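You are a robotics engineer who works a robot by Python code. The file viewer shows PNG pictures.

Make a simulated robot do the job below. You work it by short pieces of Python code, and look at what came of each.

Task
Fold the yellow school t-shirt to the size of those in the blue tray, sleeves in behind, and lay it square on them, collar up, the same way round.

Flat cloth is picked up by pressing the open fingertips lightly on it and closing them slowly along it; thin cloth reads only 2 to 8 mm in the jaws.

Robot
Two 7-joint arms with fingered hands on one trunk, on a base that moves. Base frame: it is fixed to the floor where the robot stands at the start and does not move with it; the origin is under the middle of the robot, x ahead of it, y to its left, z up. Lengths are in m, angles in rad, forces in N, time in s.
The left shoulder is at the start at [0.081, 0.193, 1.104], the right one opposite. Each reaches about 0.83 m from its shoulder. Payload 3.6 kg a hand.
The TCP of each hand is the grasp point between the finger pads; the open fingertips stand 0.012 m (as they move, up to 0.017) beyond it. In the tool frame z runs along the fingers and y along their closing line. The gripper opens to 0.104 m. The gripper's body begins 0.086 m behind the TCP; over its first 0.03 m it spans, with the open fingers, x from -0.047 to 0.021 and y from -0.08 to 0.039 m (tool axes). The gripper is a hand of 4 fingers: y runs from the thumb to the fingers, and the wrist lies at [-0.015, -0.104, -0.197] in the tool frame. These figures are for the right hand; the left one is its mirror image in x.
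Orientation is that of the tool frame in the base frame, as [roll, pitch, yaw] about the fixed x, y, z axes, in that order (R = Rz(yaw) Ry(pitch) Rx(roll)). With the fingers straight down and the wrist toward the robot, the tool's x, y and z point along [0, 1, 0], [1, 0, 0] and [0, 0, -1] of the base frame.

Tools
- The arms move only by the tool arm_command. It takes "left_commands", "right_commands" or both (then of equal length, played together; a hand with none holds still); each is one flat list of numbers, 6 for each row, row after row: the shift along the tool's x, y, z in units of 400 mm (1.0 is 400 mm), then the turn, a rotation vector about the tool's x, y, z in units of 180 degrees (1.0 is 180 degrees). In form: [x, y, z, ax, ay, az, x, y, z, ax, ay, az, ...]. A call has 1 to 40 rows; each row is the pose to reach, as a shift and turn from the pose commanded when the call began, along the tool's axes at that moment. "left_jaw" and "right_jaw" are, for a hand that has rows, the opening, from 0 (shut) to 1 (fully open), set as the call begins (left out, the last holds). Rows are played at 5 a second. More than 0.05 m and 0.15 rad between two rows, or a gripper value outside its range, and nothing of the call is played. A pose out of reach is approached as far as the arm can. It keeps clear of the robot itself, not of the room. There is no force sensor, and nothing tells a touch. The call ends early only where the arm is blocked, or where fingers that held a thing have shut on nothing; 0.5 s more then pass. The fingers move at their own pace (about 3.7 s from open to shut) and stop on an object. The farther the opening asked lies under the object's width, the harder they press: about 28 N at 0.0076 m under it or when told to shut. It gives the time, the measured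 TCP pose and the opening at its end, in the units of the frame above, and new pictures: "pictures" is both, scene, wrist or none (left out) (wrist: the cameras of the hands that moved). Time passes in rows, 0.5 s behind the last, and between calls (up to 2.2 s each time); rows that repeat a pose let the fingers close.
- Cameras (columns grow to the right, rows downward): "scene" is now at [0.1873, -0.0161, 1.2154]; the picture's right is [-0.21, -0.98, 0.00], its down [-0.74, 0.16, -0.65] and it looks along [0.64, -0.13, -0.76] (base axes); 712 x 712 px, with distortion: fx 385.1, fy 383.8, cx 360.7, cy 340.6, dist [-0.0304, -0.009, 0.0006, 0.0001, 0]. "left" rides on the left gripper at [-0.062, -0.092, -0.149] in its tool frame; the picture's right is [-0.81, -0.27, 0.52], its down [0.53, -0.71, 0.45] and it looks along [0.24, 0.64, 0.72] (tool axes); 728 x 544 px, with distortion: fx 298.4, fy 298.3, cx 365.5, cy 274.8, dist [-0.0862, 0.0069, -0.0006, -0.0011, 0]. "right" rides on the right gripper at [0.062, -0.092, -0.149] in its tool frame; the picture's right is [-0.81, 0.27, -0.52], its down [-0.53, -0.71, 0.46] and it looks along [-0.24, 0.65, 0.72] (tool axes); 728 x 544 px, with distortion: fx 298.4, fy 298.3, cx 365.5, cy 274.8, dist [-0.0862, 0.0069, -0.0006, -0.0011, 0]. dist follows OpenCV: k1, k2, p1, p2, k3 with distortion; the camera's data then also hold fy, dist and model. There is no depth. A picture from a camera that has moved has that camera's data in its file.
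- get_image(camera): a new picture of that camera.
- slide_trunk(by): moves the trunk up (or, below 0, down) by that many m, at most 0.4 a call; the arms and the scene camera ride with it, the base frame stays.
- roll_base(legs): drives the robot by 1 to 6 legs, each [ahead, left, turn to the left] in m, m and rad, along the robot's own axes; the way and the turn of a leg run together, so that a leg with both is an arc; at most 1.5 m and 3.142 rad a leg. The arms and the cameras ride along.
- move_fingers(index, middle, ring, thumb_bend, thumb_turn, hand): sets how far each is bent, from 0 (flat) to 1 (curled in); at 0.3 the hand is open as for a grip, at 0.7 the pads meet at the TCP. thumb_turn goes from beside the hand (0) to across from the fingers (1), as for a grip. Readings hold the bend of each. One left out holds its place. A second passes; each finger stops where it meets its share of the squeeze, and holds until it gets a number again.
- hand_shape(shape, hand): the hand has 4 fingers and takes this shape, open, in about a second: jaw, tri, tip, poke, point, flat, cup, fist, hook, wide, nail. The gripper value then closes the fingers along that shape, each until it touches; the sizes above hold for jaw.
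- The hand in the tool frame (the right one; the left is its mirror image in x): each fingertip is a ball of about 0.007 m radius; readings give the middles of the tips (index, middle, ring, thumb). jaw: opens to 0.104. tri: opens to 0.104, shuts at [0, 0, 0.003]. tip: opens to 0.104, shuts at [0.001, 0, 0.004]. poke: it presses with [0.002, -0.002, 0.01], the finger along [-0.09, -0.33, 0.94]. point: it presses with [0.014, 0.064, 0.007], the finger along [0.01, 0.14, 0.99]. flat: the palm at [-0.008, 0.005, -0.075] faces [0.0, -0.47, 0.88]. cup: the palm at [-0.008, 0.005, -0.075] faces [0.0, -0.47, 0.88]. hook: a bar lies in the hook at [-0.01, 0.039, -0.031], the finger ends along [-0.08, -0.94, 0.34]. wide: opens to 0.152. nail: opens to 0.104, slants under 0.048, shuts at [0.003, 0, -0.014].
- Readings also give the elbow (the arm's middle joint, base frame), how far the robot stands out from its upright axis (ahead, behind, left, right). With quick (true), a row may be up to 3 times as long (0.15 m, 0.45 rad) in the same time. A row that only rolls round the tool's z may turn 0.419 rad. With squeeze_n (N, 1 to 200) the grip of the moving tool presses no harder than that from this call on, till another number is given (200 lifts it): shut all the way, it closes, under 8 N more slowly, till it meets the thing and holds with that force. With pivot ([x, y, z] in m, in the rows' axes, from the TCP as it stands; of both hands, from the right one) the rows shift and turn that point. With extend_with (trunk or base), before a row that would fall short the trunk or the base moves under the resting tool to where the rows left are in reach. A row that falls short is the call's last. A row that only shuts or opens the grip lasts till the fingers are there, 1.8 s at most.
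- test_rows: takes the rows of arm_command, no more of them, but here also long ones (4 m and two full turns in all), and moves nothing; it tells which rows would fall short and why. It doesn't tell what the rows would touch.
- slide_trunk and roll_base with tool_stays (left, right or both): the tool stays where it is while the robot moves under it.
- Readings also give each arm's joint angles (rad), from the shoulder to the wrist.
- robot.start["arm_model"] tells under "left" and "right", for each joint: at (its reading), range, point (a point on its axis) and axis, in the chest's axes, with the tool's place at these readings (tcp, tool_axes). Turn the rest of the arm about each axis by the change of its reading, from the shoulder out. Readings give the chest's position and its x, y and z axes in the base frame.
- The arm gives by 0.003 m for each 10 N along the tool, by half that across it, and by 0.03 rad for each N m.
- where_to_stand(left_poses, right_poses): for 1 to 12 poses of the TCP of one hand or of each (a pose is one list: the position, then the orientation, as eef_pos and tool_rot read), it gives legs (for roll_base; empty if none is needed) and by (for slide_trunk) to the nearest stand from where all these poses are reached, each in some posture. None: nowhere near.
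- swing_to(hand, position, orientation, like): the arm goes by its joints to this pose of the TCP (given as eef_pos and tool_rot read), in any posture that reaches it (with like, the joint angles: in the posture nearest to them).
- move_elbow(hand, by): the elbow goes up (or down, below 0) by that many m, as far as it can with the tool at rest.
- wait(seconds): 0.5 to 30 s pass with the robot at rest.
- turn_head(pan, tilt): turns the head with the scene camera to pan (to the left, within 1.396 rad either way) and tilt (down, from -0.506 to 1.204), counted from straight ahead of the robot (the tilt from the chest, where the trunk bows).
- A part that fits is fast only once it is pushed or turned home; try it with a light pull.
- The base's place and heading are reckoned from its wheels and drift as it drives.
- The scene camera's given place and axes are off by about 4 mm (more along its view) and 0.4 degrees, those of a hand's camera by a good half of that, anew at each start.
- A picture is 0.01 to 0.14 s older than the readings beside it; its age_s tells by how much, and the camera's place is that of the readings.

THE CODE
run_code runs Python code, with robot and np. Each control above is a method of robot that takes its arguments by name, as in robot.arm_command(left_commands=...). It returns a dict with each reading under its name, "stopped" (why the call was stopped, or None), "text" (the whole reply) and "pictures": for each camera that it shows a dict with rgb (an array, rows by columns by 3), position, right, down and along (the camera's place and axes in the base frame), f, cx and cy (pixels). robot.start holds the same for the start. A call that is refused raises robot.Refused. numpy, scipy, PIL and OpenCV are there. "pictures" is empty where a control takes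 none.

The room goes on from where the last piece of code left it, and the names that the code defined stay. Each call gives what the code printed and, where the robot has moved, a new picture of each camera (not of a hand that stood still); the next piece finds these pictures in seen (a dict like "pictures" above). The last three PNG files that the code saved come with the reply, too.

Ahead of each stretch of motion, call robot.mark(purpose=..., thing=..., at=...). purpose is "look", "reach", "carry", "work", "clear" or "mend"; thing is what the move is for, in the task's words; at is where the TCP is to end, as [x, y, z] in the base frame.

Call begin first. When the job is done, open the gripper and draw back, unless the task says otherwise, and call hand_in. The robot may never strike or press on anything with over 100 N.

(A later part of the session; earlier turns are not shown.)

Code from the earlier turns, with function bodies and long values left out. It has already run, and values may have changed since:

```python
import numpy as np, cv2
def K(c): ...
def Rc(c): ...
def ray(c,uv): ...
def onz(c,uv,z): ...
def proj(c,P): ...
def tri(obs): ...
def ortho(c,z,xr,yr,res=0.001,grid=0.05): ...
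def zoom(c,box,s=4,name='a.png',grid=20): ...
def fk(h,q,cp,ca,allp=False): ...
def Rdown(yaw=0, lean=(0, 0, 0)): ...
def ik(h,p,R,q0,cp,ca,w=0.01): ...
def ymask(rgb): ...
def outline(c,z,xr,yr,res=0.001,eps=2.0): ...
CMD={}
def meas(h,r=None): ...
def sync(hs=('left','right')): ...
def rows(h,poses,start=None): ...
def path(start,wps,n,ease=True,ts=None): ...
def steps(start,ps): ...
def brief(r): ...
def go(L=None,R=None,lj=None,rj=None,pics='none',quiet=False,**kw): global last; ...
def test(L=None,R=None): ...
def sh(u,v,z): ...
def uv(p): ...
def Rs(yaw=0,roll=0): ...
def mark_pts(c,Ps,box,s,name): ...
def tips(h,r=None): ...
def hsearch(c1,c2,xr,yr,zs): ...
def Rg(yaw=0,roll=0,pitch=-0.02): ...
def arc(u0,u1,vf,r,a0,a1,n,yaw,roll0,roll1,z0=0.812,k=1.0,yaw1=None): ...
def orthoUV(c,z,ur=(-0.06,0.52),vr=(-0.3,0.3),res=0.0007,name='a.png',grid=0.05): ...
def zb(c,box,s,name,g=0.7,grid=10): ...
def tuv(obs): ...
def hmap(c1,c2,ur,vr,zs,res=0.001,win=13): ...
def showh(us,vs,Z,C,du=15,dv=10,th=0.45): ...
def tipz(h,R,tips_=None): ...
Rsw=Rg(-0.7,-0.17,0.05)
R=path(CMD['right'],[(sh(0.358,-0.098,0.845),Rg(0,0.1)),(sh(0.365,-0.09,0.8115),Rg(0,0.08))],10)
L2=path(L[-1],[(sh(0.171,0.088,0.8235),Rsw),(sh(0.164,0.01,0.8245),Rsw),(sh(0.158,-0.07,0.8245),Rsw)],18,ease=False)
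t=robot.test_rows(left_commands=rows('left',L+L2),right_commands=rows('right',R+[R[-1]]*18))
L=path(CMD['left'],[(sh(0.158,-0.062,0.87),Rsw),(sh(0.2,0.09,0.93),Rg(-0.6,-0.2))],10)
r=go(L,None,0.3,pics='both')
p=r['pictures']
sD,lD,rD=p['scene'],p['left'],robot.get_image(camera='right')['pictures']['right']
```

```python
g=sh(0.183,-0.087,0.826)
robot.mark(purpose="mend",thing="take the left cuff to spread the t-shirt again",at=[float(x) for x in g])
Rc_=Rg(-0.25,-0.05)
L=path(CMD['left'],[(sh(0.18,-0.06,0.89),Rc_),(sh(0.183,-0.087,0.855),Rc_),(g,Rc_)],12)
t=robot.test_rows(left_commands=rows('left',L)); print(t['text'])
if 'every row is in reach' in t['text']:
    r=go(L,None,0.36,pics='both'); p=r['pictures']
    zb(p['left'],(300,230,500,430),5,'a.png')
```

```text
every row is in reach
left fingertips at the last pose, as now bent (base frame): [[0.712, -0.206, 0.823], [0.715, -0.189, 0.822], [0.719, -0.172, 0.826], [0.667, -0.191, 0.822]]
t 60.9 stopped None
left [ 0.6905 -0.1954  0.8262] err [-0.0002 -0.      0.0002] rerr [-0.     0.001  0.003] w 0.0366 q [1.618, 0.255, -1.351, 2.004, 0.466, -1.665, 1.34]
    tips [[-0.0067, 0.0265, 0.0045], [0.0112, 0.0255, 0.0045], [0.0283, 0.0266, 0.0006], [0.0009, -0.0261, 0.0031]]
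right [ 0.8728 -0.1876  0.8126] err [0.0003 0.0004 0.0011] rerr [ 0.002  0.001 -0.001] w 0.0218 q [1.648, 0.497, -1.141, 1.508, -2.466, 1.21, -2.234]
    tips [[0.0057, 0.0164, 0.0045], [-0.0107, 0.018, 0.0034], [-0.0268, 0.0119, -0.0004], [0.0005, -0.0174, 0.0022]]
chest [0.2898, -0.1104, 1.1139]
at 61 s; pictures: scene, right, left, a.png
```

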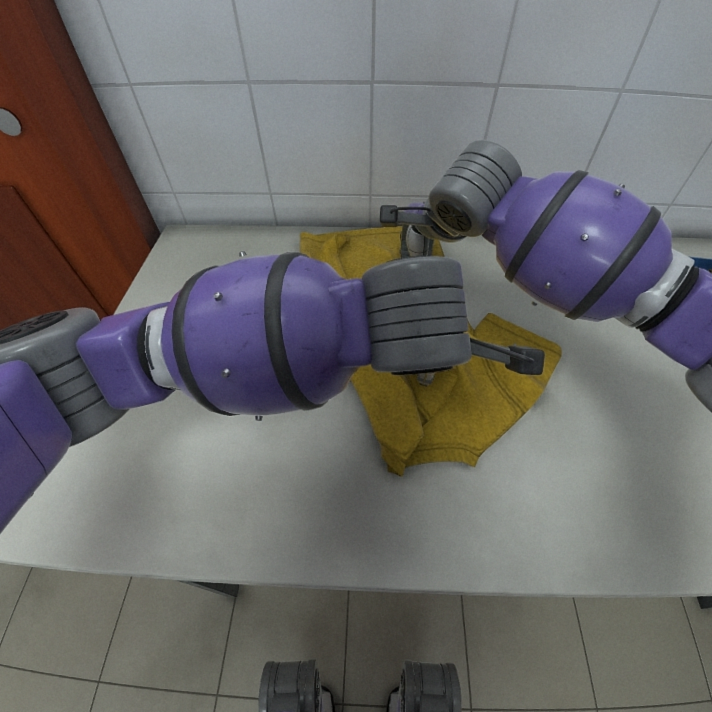

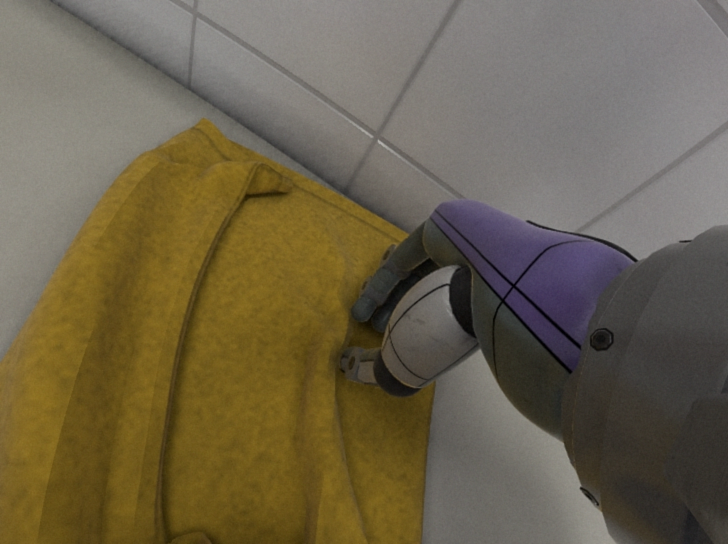

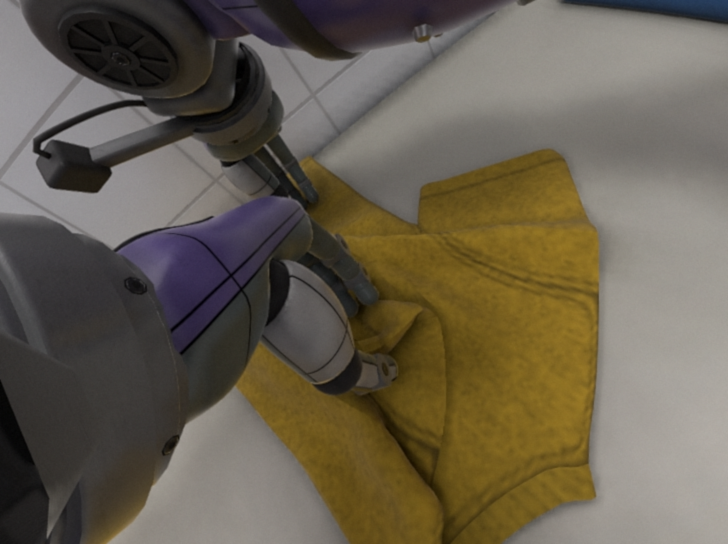

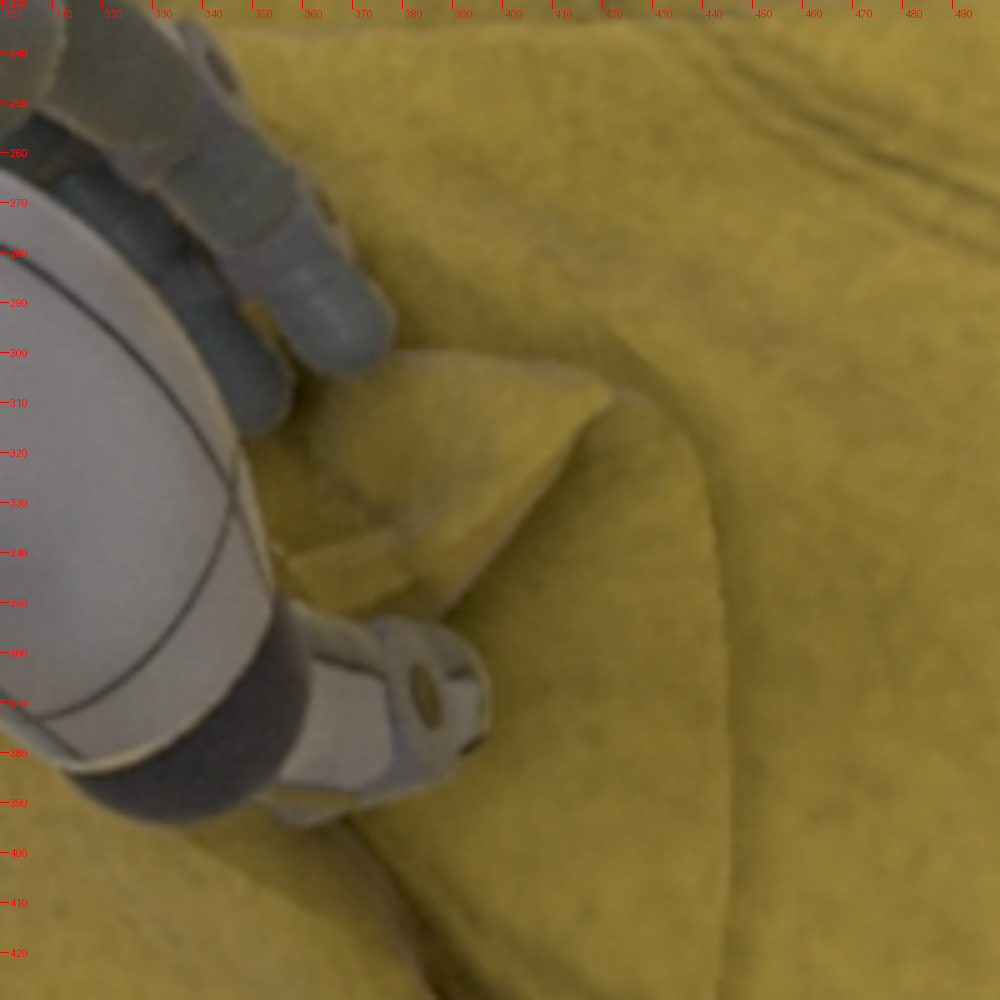

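```python
robot.mark(purpose="mend",thing="spread the t-shirt again by the left cuff",at=[float(x) for x in sh(0.185,-0.02,0.885)])
L=[(sh(0.183,-0.087,0.824),Rc_)]*8
L+=path(L[-1],[(sh(0.184,-0.07,0.865),Rc_),(sh(0.185,-0.01,0.895),Rg(-0.3,-0.05))],8)
r=go(L,None,0.0,pics='both'); p=r['pictures']
zb(p['left'],(280,200,560,480),3,'a.png',grid=0)
```

```text
t 64.4 stopped None
left [ 0.6879 -0.1183  0.8953] err [-0.0004  0.0001  0.0003] rerr [-0.005 -0.003  0.006] w 0.0 q [1.702, 0.494, -1.183, 2.236, 0.689, -1.703, 1.241]
    tips [[-0.0057, 0.0029, 0.0041], [0.0094, 0.0015, 0.0036], [0.0282, 0.0004, 0.0009], [0.0012, -0.0082, 0.0028]]
right [ 0.8727 -0.1876  0.8126] err [0.0002 0.0004 0.0011] rerr [ 0.002  0.001 -0.001] w 0.0215 q [1.648, 0.497, -1.141, 1.51, -2.466, 1.211, -2.234]
    tips [[0.0057, 0.0164, 0.0045], [-0.0107, 0.018, 0.0034], [-0.0268, 0.0119, -0.0004], [0.0005, -0.0174, 0.0022]]
chest [0.2898, -0.1103, 1.1137]
at 64 s; pictures: scene, left, a.png
```

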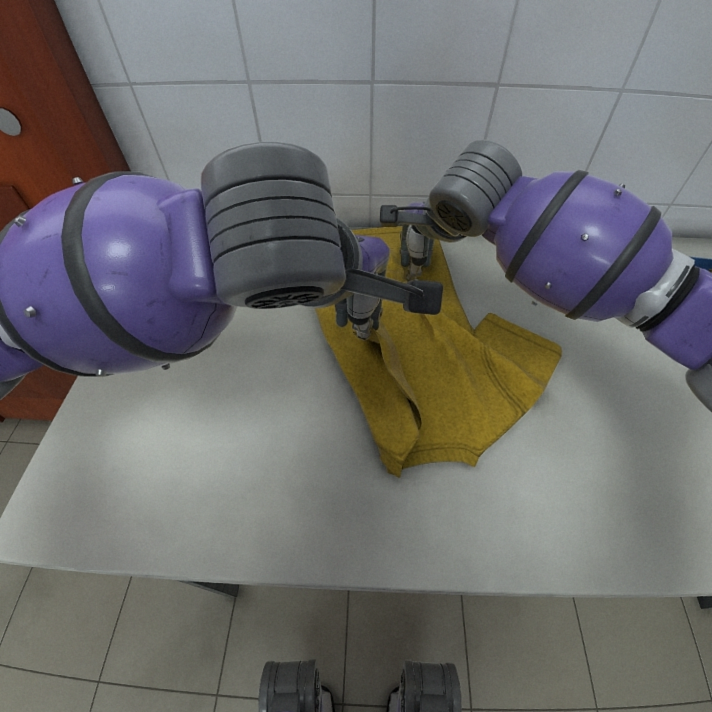

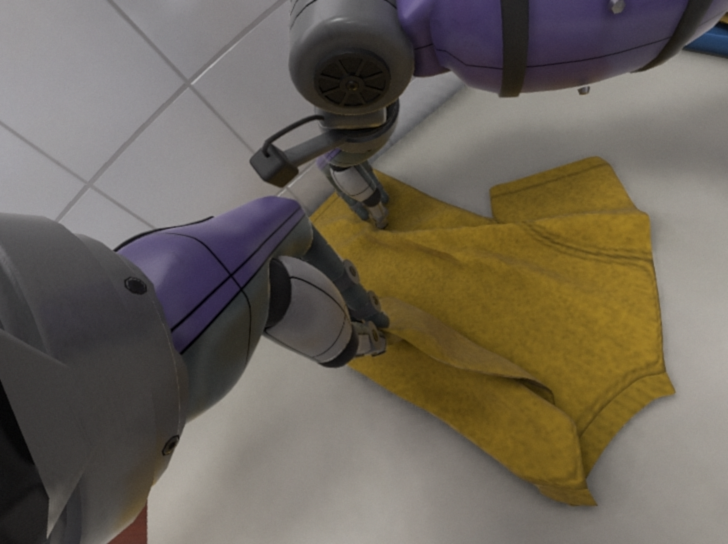

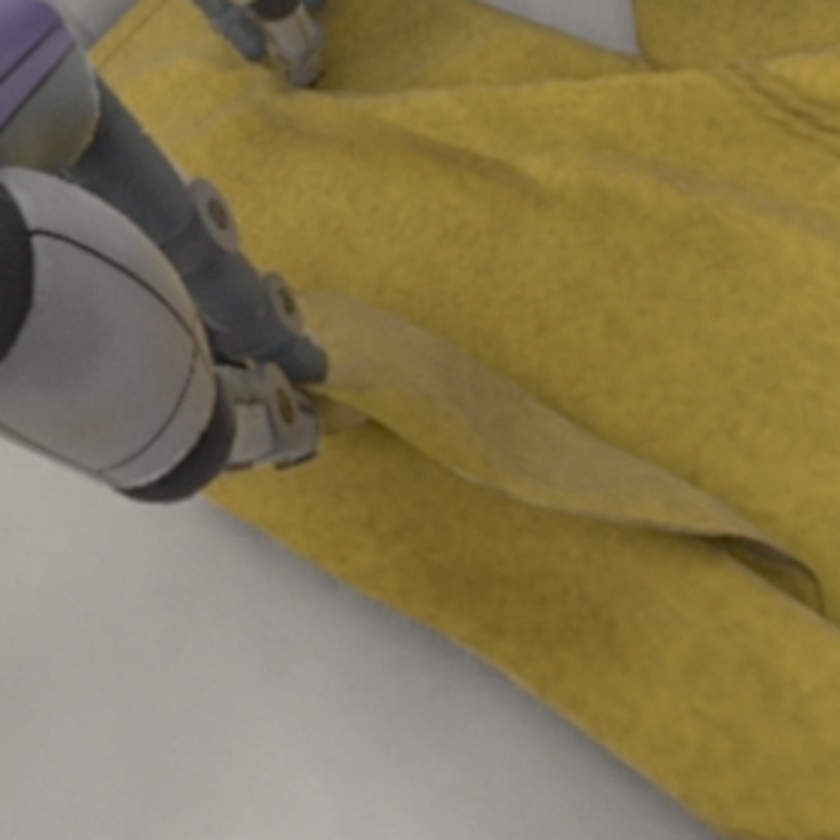

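```python
robot.mark(purpose="mend",thing="spread the t-shirt again by the left cuff",at=[float(x) for x in sh(0.185,0.245,0.85)])
L=path(CMD['left'],[(sh(0.178,0.08,0.90),Rg(-0.45,-0.2)),(sh(0.176,0.17,0.875),Rg(-0.5,-0.3)),(sh(0.18,0.245,0.845),Rg(-0.5,-0.3))],18)
t=robot.test_rows(left_commands=rows('left',L)); print(t['text'])
if 'every row is in reach' in t['text']:
    r=go(L,None,pics='both'); p=r['pictures']
    orthoUV(p['scene'],0.804,ur=(-0.03,0.55))
```

```text
every row is in reach
left fingertips at the last pose, as now bent (base frame): [[0.669, 0.129, 0.843], [0.674, 0.142, 0.839], [0.68, 0.16, 0.837], [0.662, 0.139, 0.841]]
t 68.6 stopped None
left [0.6685 0.1359 0.8449] err [-0.0002  0.     -0.0001] rerr [-0.001 -0.    -0.   ] w 0.0 q [1.234, 1.571, -1.0, 2.185, 1.477, -0.457, 0.225]
    tips [[-0.0057, 0.0029, 0.0041], [0.0094, 0.0015, 0.0036], [0.0282, 0.0004, 0.0009], [0.0012, -0.0082, 0.0028]]
right [ 0.8727 -0.1876  0.8126] err [0.0002 0.0004 0.0011] rerr [ 0.002  0.001 -0.001] w 0.0218 q [1.646, 0.497, -1.141, 1.508, -2.466, 1.21, -2.234]
    tips [[0.0057, 0.0164, 0.0045], [-0.0107, 0.018, 0.0034], [-0.0268, 0.0119, -0.0004], [0.0005, -0.0174, 0.0022]]
chest [0.2897, -0.1105, 1.1142]
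at 69 s; pictures: scene, left, a.png
```

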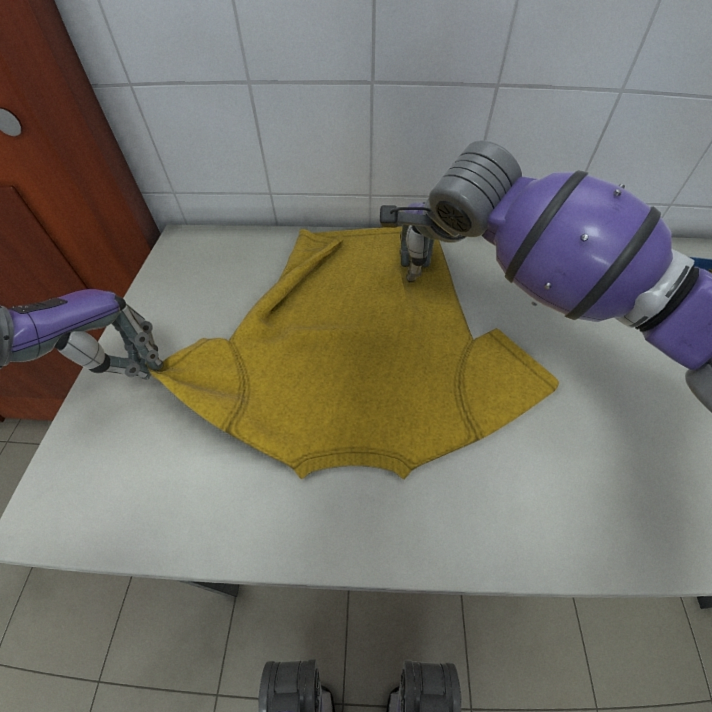

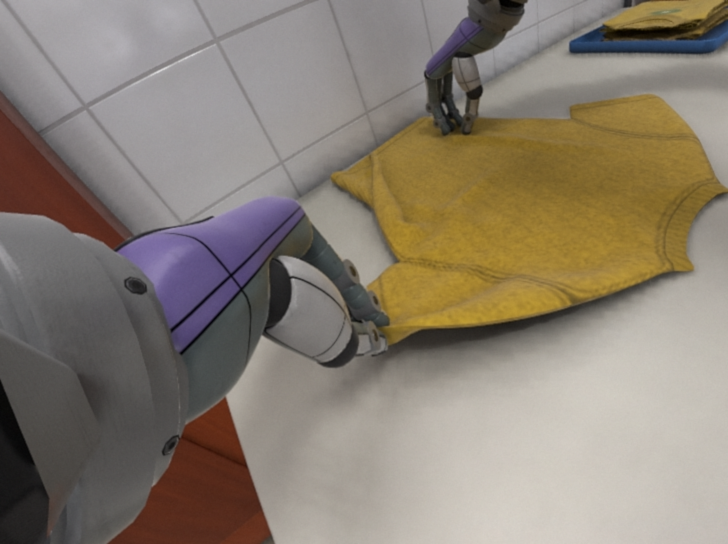

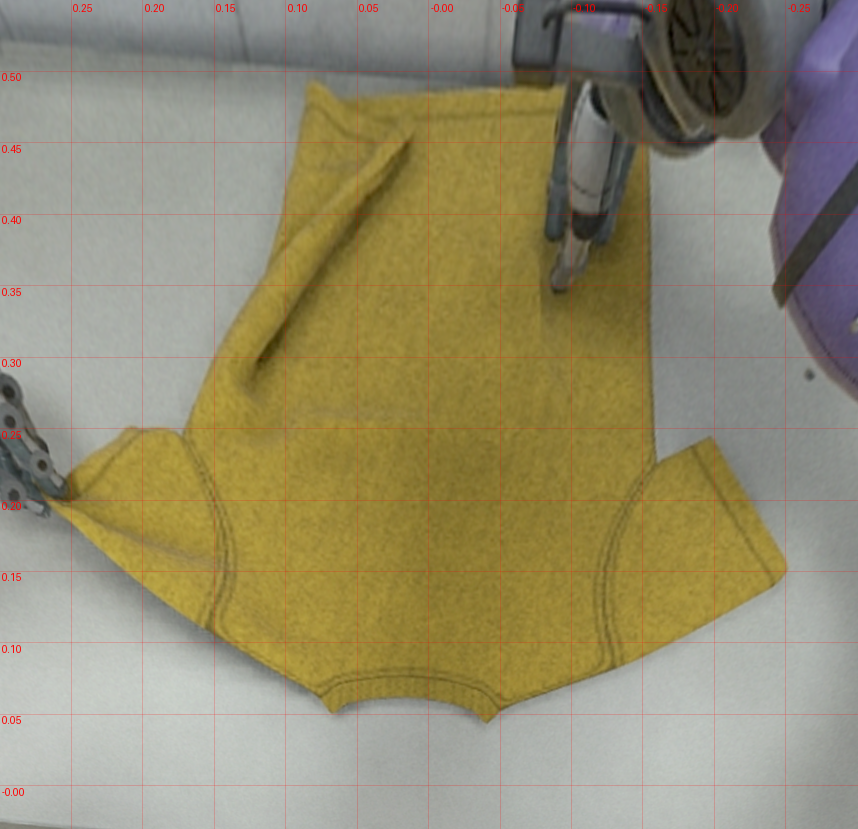

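```python
robot.mark(purpose="work",thing="fold the left side and sleeve in",at=[float(x) for x in sh(0.152,0.03,0.878)])
n=20
R=path(CMD['right'],[(sh(0.365,-0.092,0.84),Rg(0,0.08)),(sh(0.36,-0.16,0.90),Rg(0.3,0.1)),(sh(0.34,-0.26,0.92),Rg(0.7,0.15))],n)
L=path(CMD['left'],[(sh(0.162,0.195,0.885),Rg(-0.5,0.0)),(sh(0.152,0.115,0.903),Rg(-0.5,0.35)),(sh(0.152,0.03,0.878),Rg(-0.5,0.7))],n)
t=robot.test_rows(left_commands=rows('left',L),right_commands=rows('right',R)); print(t['text'])
if 'every row is in reach' in t['text']:
    r=go(L,R,None,0.3,pics='both'); p=r['pictures']
    orthoUV(p['right'],0.806,ur=(-0.03,0.55))
```

```text
right hand would fall short: row 14, 15, 16, 17, 18, 19, 20 (row 14: joint 7 at its end (1 is at the shoulder); short by 0.013 m and 0.052 rad; another posture of the arm reaches the last pose; with extend_with the robot looks for a place from which the rows are in reach)
left fingertips at the last pose, as now bent (base frame): [[0.653, -0.083, 0.871], [0.658, -0.072, 0.879], [0.665, -0.06, 0.893], [0.646, -0.075, 0.879]]
right fingertips at the last pose, as now bent (base frame): [[0.865, -0.343, 0.919], [0.878, -0.354, 0.917], [0.884, -0.37, 0.919], [0.844, -0.371, 0.916]]
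at 69 s; pictures: scene
```

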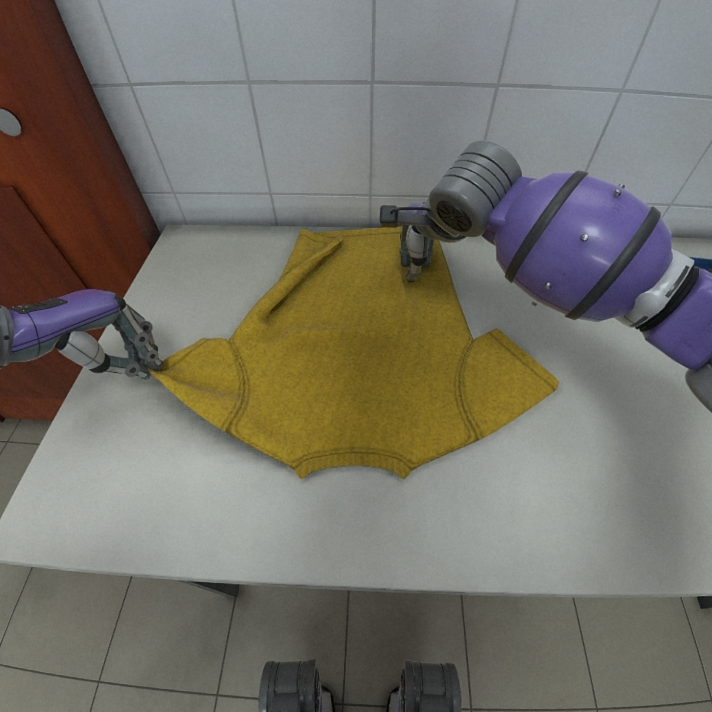

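```python
R=path(CMD['right'],[(sh(0.365,-0.092,0.84),Rg(0,0.08)),(sh(0.36,-0.16,0.90),Rg(0.1,0.1)),(sh(0.33,-0.25,0.93),Rg(0.15,0.15))],n)
t=robot.test_rows(left_commands=rows('left',L),right_commands=rows('right',R)); print(t['text'])
if 'every row is in reach' in t['text']:
    r=go(L,R,None,0.3,pics='both'); p=r['pictures']
    orthoUV(p['right'],0.806,ur=(-0.03,0.55)); orthoUV(p['scene'],0.806,ur=(-0.03,0.55),name='b.png')
```

```text
every row is in reach
left fingertips at the last pose, as now bent (base frame): [[0.653, -0.083, 0.871], [0.658, -0.072, 0.879], [0.665, -0.06, 0.893], [0.646, -0.075, 0.879]]
right fingertips at the last pose, as now bent (base frame): [[0.861, -0.34, 0.928], [0.866, -0.356, 0.926], [0.864, -0.373, 0.927], [0.829, -0.353, 0.928]]
t 73.1 stopped None
left [ 0.6531 -0.08    0.8783] err [0.0001 0.0004 0.0003] rerr [ 0.001 -0.004  0.001] w 0.0 q [2.154, 0.225, -1.695, 2.065, 1.058, -1.93, 1.136]
    tips [[-0.0064, 0.0022, 0.0039], [0.0094, 0.0015, 0.0036], [0.0282, 0.0004, 0.0009], [0.0012, -0.0082, 0.0028]]
right [ 0.847  -0.3494  0.9304] err [0.0002 0.0003 0.0004] rerr [ 0.    -0.003  0.002] w 0.0292 q [1.726, 0.941, -0.925, 1.635, -1.934, 1.189, -2.717]
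    tips [[0.0052, 0.0213, 0.0045], [-0.0108, 0.0232, 0.004], [-0.0272, 0.0227, 0.0001], [-0.0001, -0.0243, 0.0035]]
chest [0.2902, -0.1104, 1.1125]
at 73 s; pictures: scene, right, left, a.png, b.png
```

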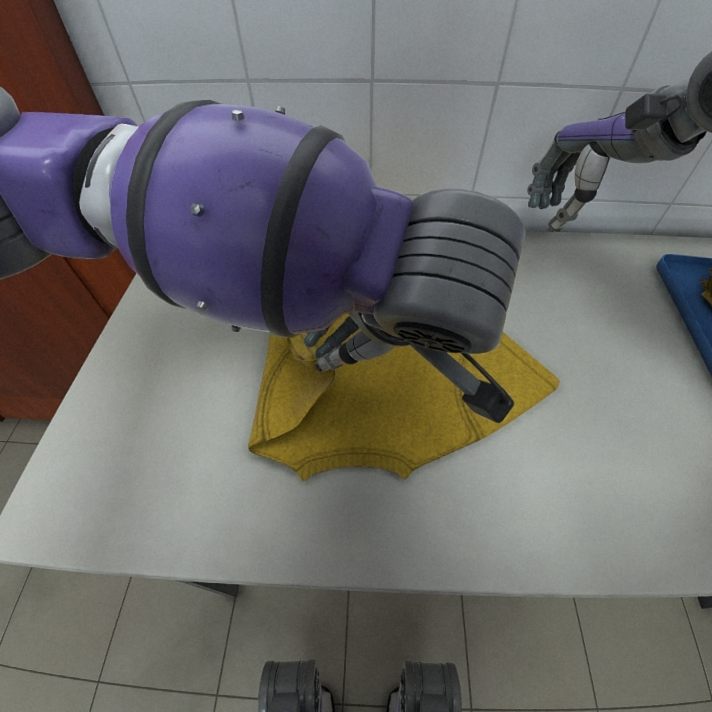

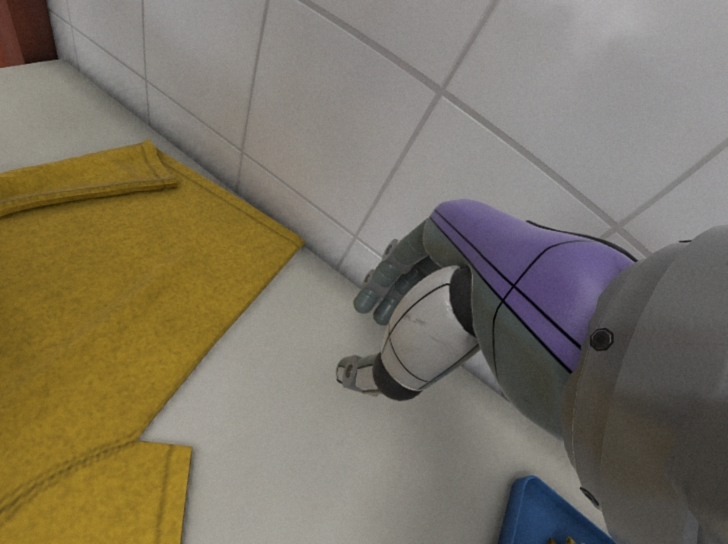

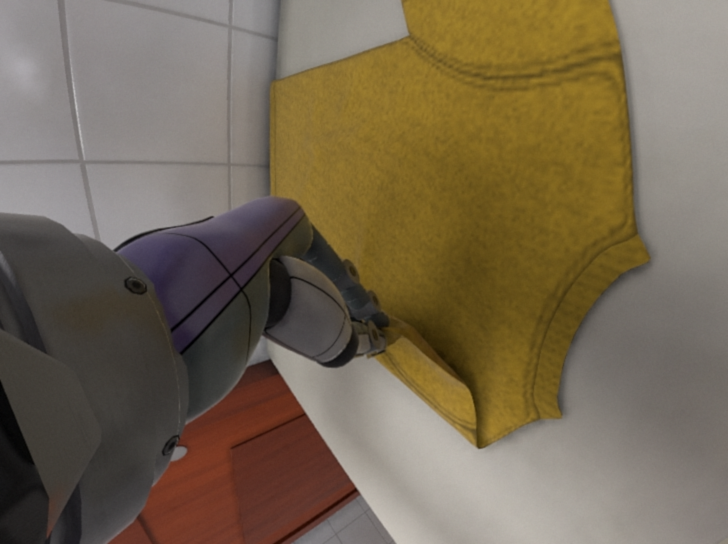

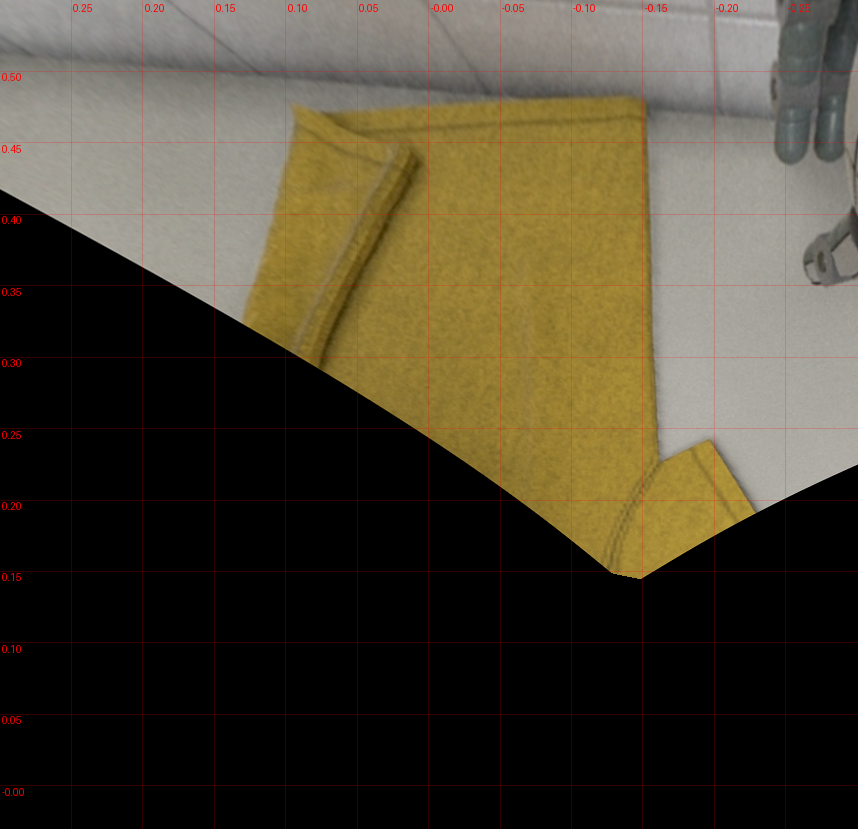

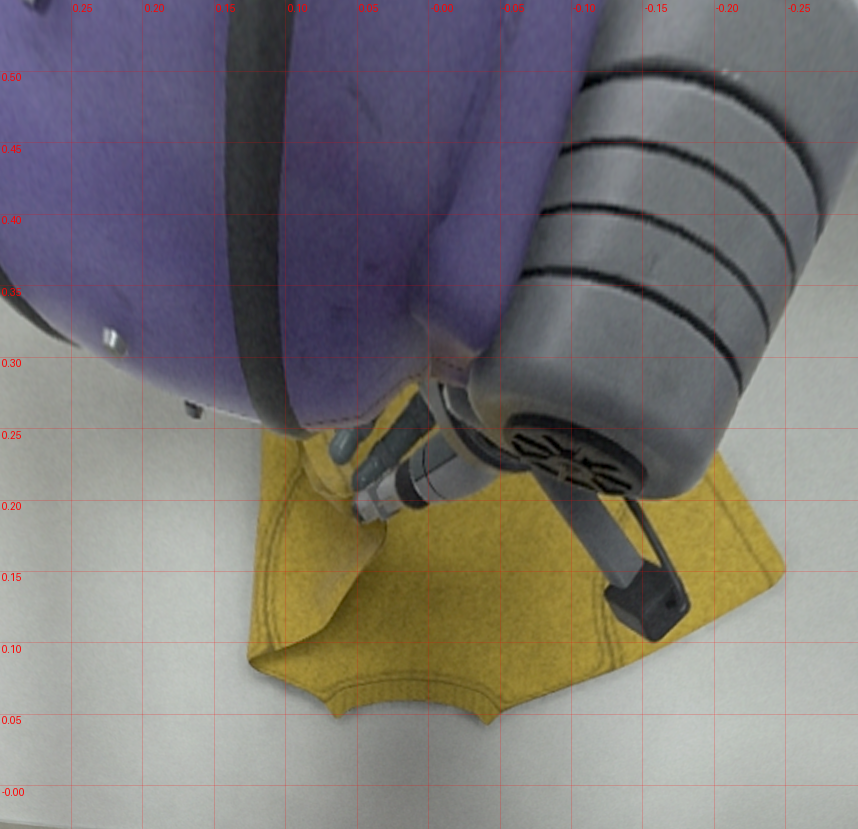

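```python
robot.mark(purpose="work",thing="fold the left side and sleeve in",at=[float(x) for x in sh(0.152,-0.033,0.84)])
L=path(CMD['left'],[(sh(0.152,-0.033,0.84),Rg(-0.55,0.7))],8)
t=robot.test_rows(left_commands=rows('left',L)); print(t['text'])
if 'every row is in reach' in t['text']:
    r=go(L,None,pics='both'); p=r['pictures']; rr=robot.get_image(camera='right')['pictures']['right']
    orthoUV(rr,0.806,ur=(-0.03,0.55)); orthoUV(p['scene'],0.806,ur=(-0.03,0.55),name='b.png')
```

```text
every row is in reach
left fingertips at the last pose, as now bent (base frame): [[0.655, -0.146, 0.832], [0.662, -0.135, 0.841], [0.67, -0.123, 0.855], [0.65, -0.137, 0.841]]
t 75.2 stopped None
left [ 0.6561 -0.1429  0.8402] err [-0.0005  0.0004  0.0002] rerr [ 0.001 -0.003 -0.003] w 0.0 q [2.159, 0.012, -1.824, 1.84, 1.082, -1.773, 1.148]
    tips [[-0.0064, 0.0022, 0.0039], [0.0094, 0.0015, 0.0036], [0.0282, 0.0004, 0.0009], [0.0012, -0.0082, 0.0028]]
right [ 0.8469 -0.3494  0.9305] err [0.0001 0.0003 0.0005] rerr [ 0.    -0.003  0.002] w 0.0292 q [1.716, 0.939, -0.93, 1.632, -1.937, 1.18, -2.719]
    tips [[0.0052, 0.0213, 0.0045], [-0.0108, 0.0232, 0.004], [-0.0272, 0.0227, 0.0001], [-0.0001, -0.0243, 0.0035]]
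chest [0.2894, -0.1104, 1.1168]
at 75 s; pictures: scene, left, a.png, b.png
```

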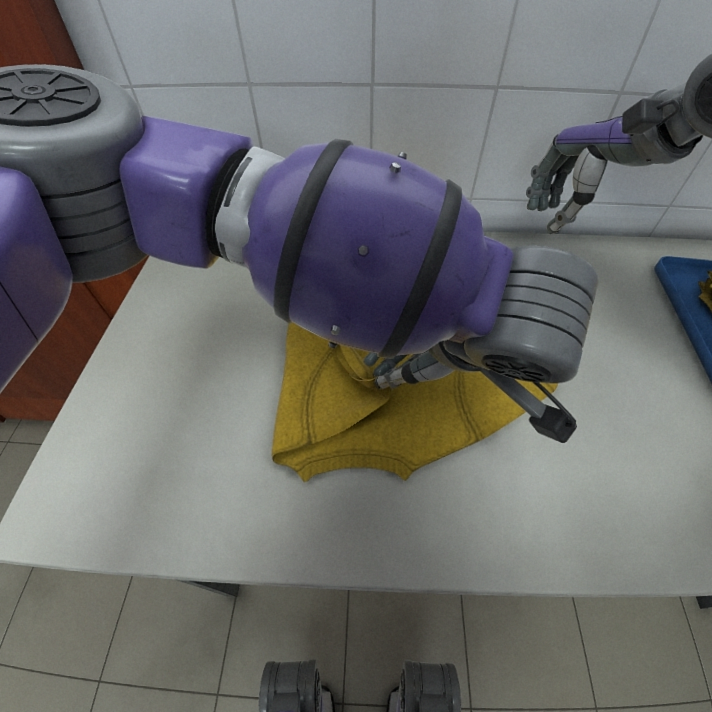

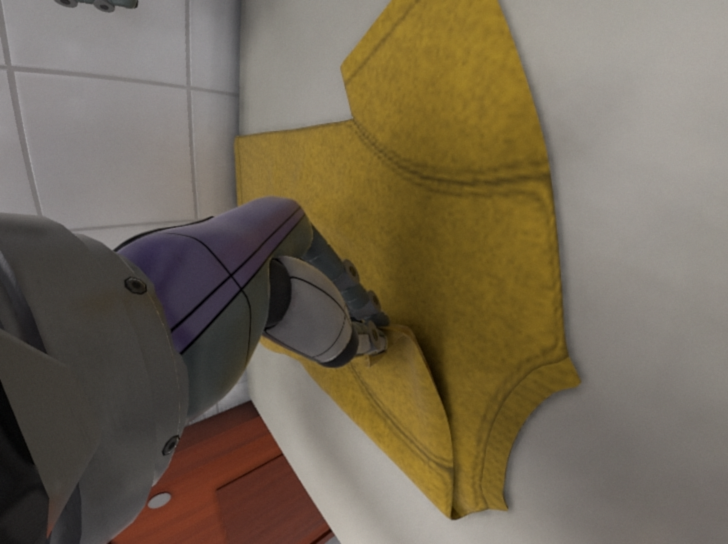

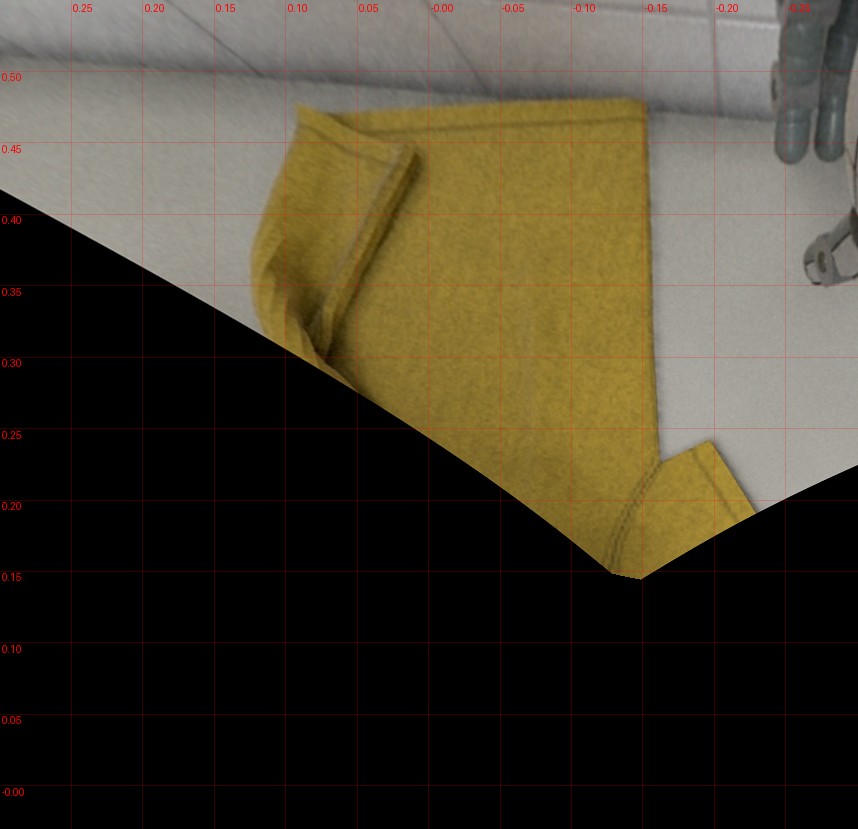

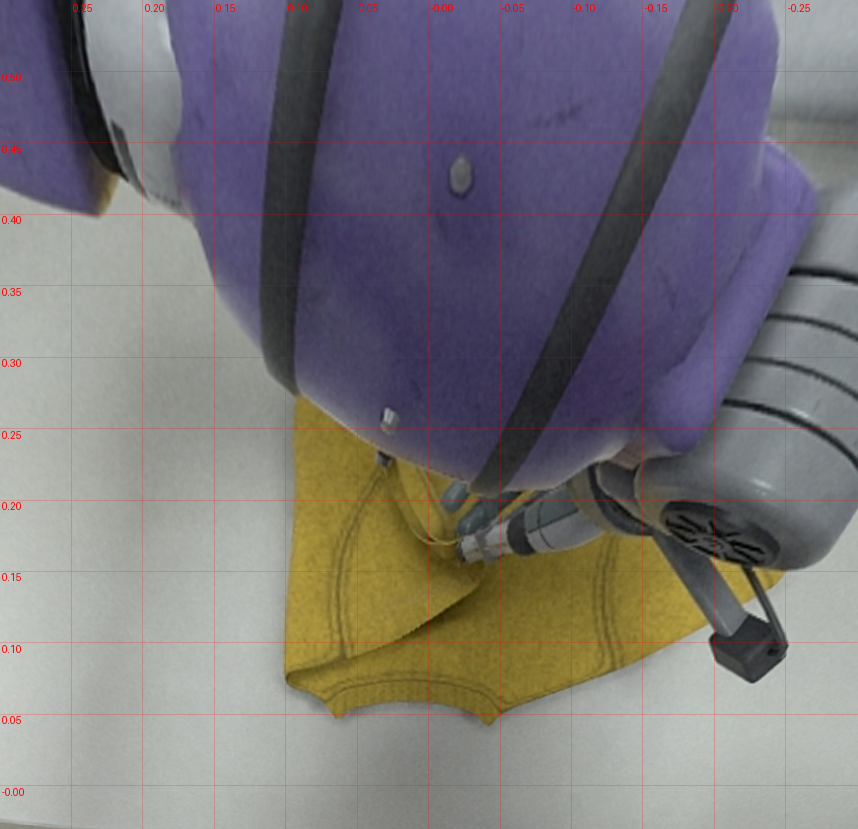

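```python
zb(p['scene'],(270,310,430,490),6,'a.png'); zb(p['left'],(300,280,520,530),4,'b.png'); zb(rr,(0,120,220,280),5,'c.png')
```

```text
at 75 s; pictures: a.png, b.png, c.png
```

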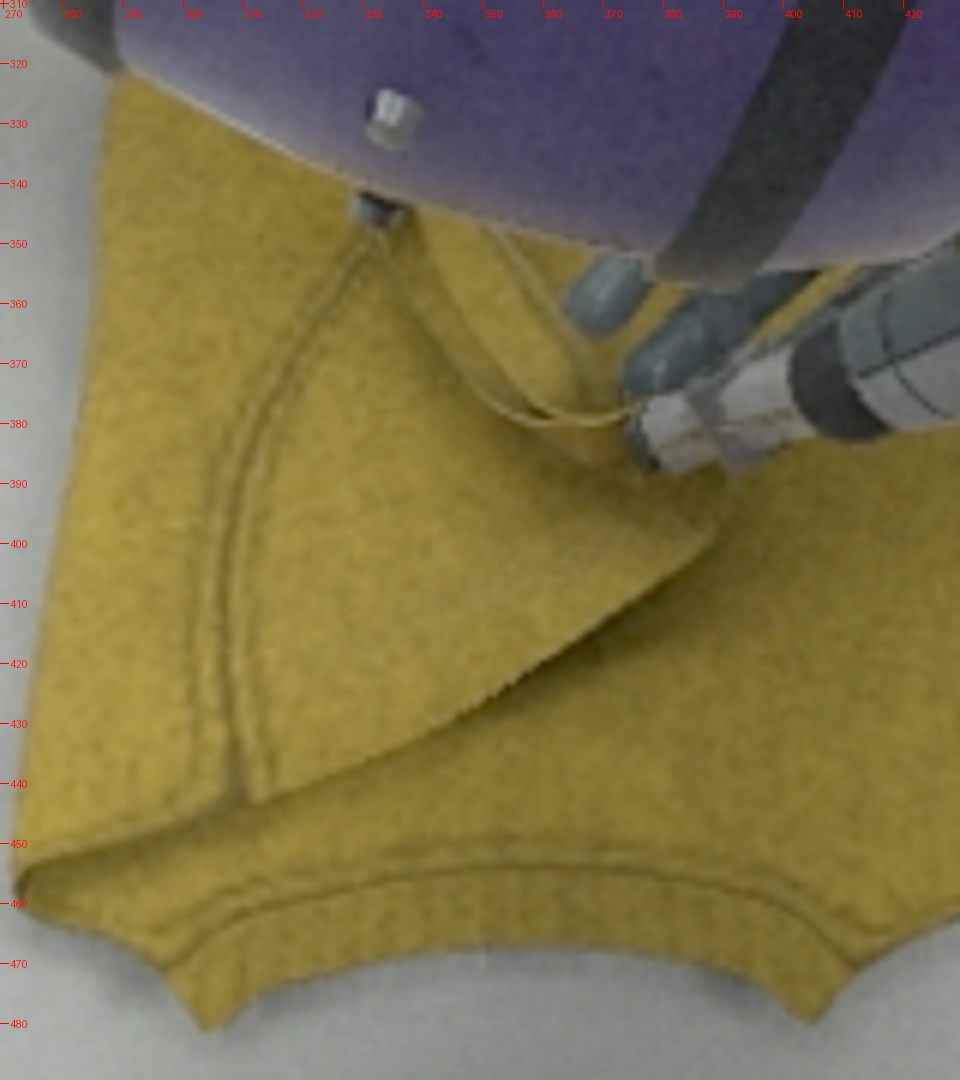

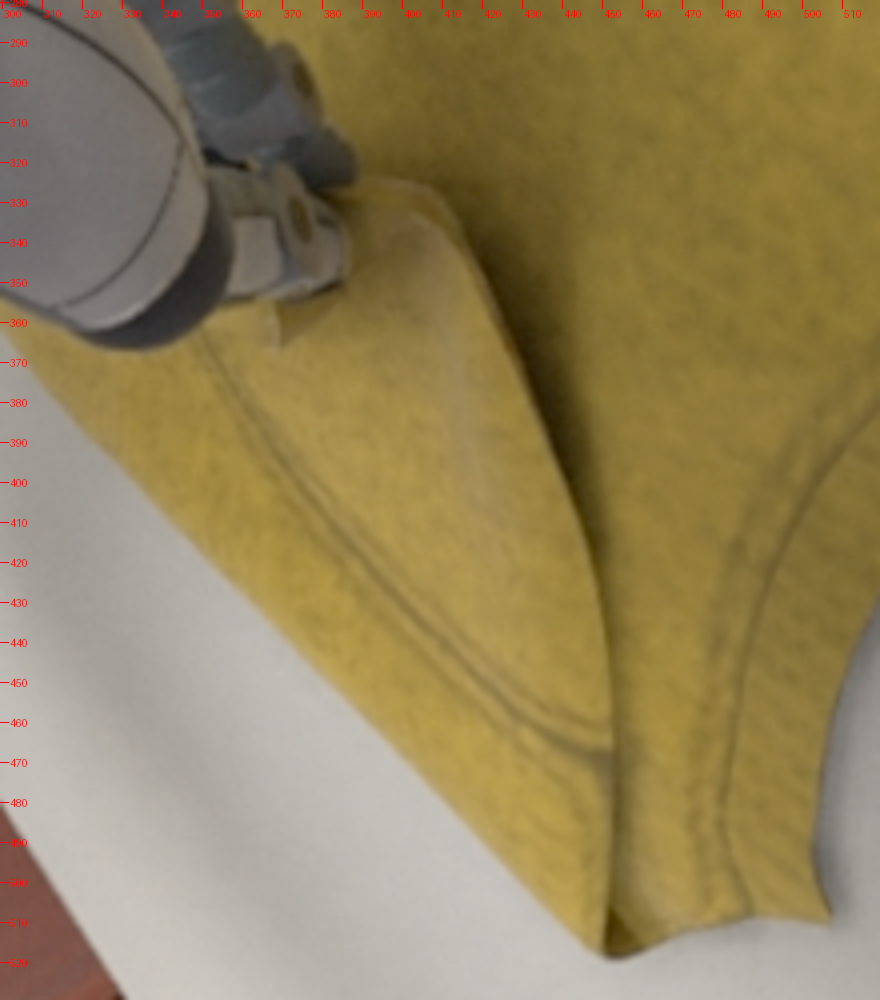

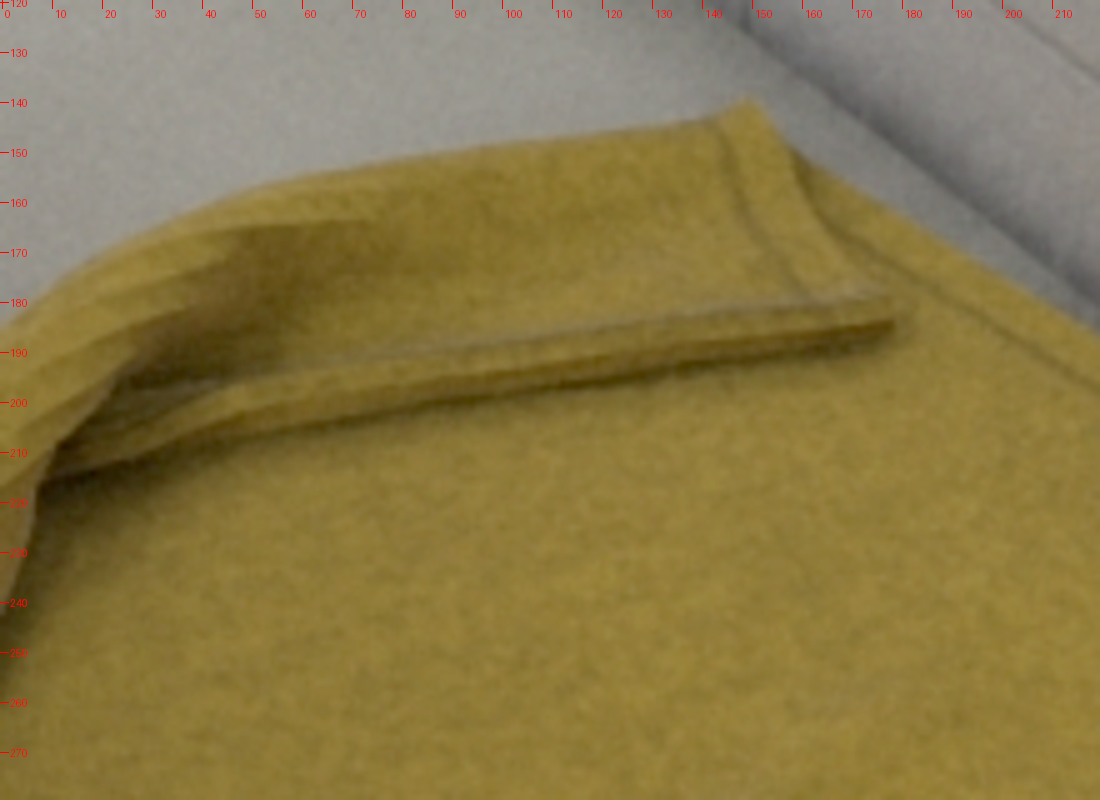

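```python
robot.mark(purpose="clear",thing="let go of the left sleeve",at=[float(x) for x in sh(0.13,-0.0,0.93)])
L=path(CMD['left'],[(sh(0.152,-0.042,0.838),Rg(-0.55,0.7)),(sh(0.152,-0.062,0.85),Rg(-0.6,0.55))],7,ease=False,ts=[0,0.5,1])
L+=path(L[-1],[(sh(0.145,-0.055,0.90),Rg(-0.9,0.2)),(sh(0.13,0.0,0.925),Rg(-1.3,-0.15))],9)
print(steps(CMD['left'],L))
t=robot.test_rows(left_commands=rows('left',L)); print(t['text'])
if 'every row is in reach' in t['text']:
    r=go(L,None,0.35,pics='both'); p=r['pictures']; rr=robot.get_image(camera='right')['pictures']['right']
    orthoUV(p['scene'],0.806,ur=(-0.03,0.55),name='b.png')
```

```text
(np.float64(0.016), 0.143)
every row is in reach
left fingertips at the last pose, as now bent (base frame): [[0.627, -0.117, 0.922], [0.641, -0.111, 0.921], [0.659, -0.102, 0.923], [0.631, -0.104, 0.921]]
t 79.0 stopped None
left [ 0.633  -0.1115  0.9258] err [0.0002 0.0001 0.0008] rerr [-0.002 -0.005 -0.001] w 0.0374 q [2.025, 0.873, -1.449, 2.265, 1.431, -0.836, 0.197]
    tips [[-0.0061, 0.0251, 0.0044], [0.011, 0.0243, 0.004], [0.0284, 0.0263, -0.0004], [0.0005, -0.0261, 0.003]]
right [ 0.8469 -0.3497  0.9306] err [0.0001 0.     0.0006] rerr [ 0.    -0.003  0.002] w 0.0292 q [1.723, 0.939, -0.927, 1.634, -1.934, 1.187, -2.717]
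    tips [[0.0052, 0.0213, 0.0045], [-0.0108, 0.0232, 0.004], [-0.0272, 0.0227, 0.0001], [-0.0001, -0.0243, 0.0035]]
chest [0.2899, -0.1106, 1.1142]
at 79 s; pictures: scene, left, b.png
```

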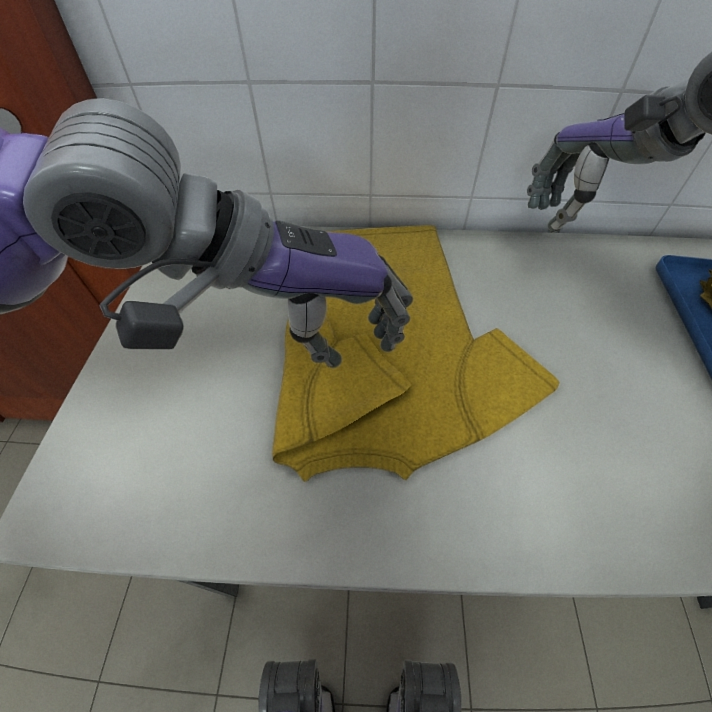

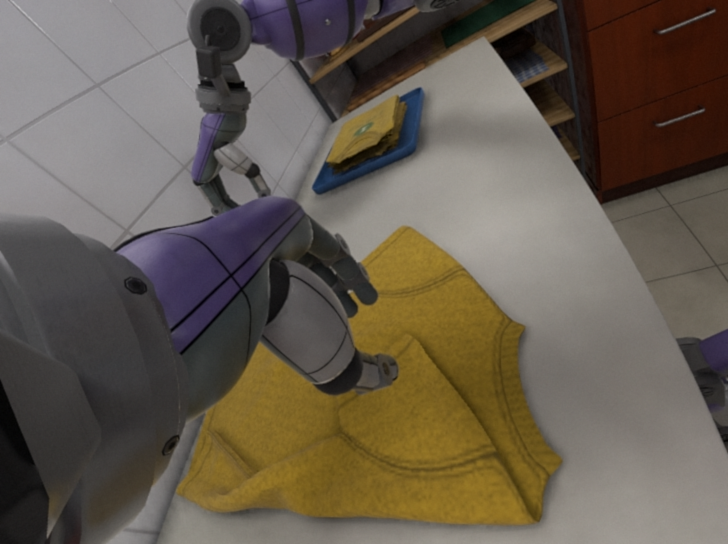

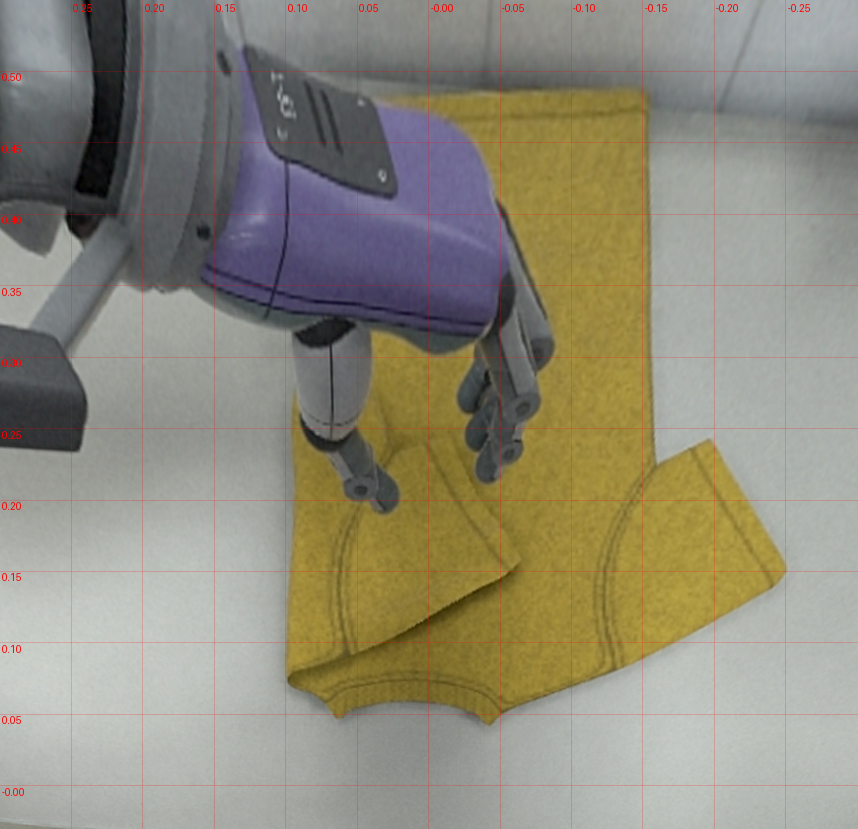

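```python
zb(p['left'],(160,380,400,544),5,'a.png'); zb(rr,(0,120,220,280),5,'c.png'); orthoUV(p['left'],0.812,ur=(0.0,0.52),vr=(-0.1,0.2),res=0.0005,name='b.png')
sE,lE,rE=p['scene'],p['left'],rr
```

```text
at 79 s; pictures: a.png, c.png, b.png
```

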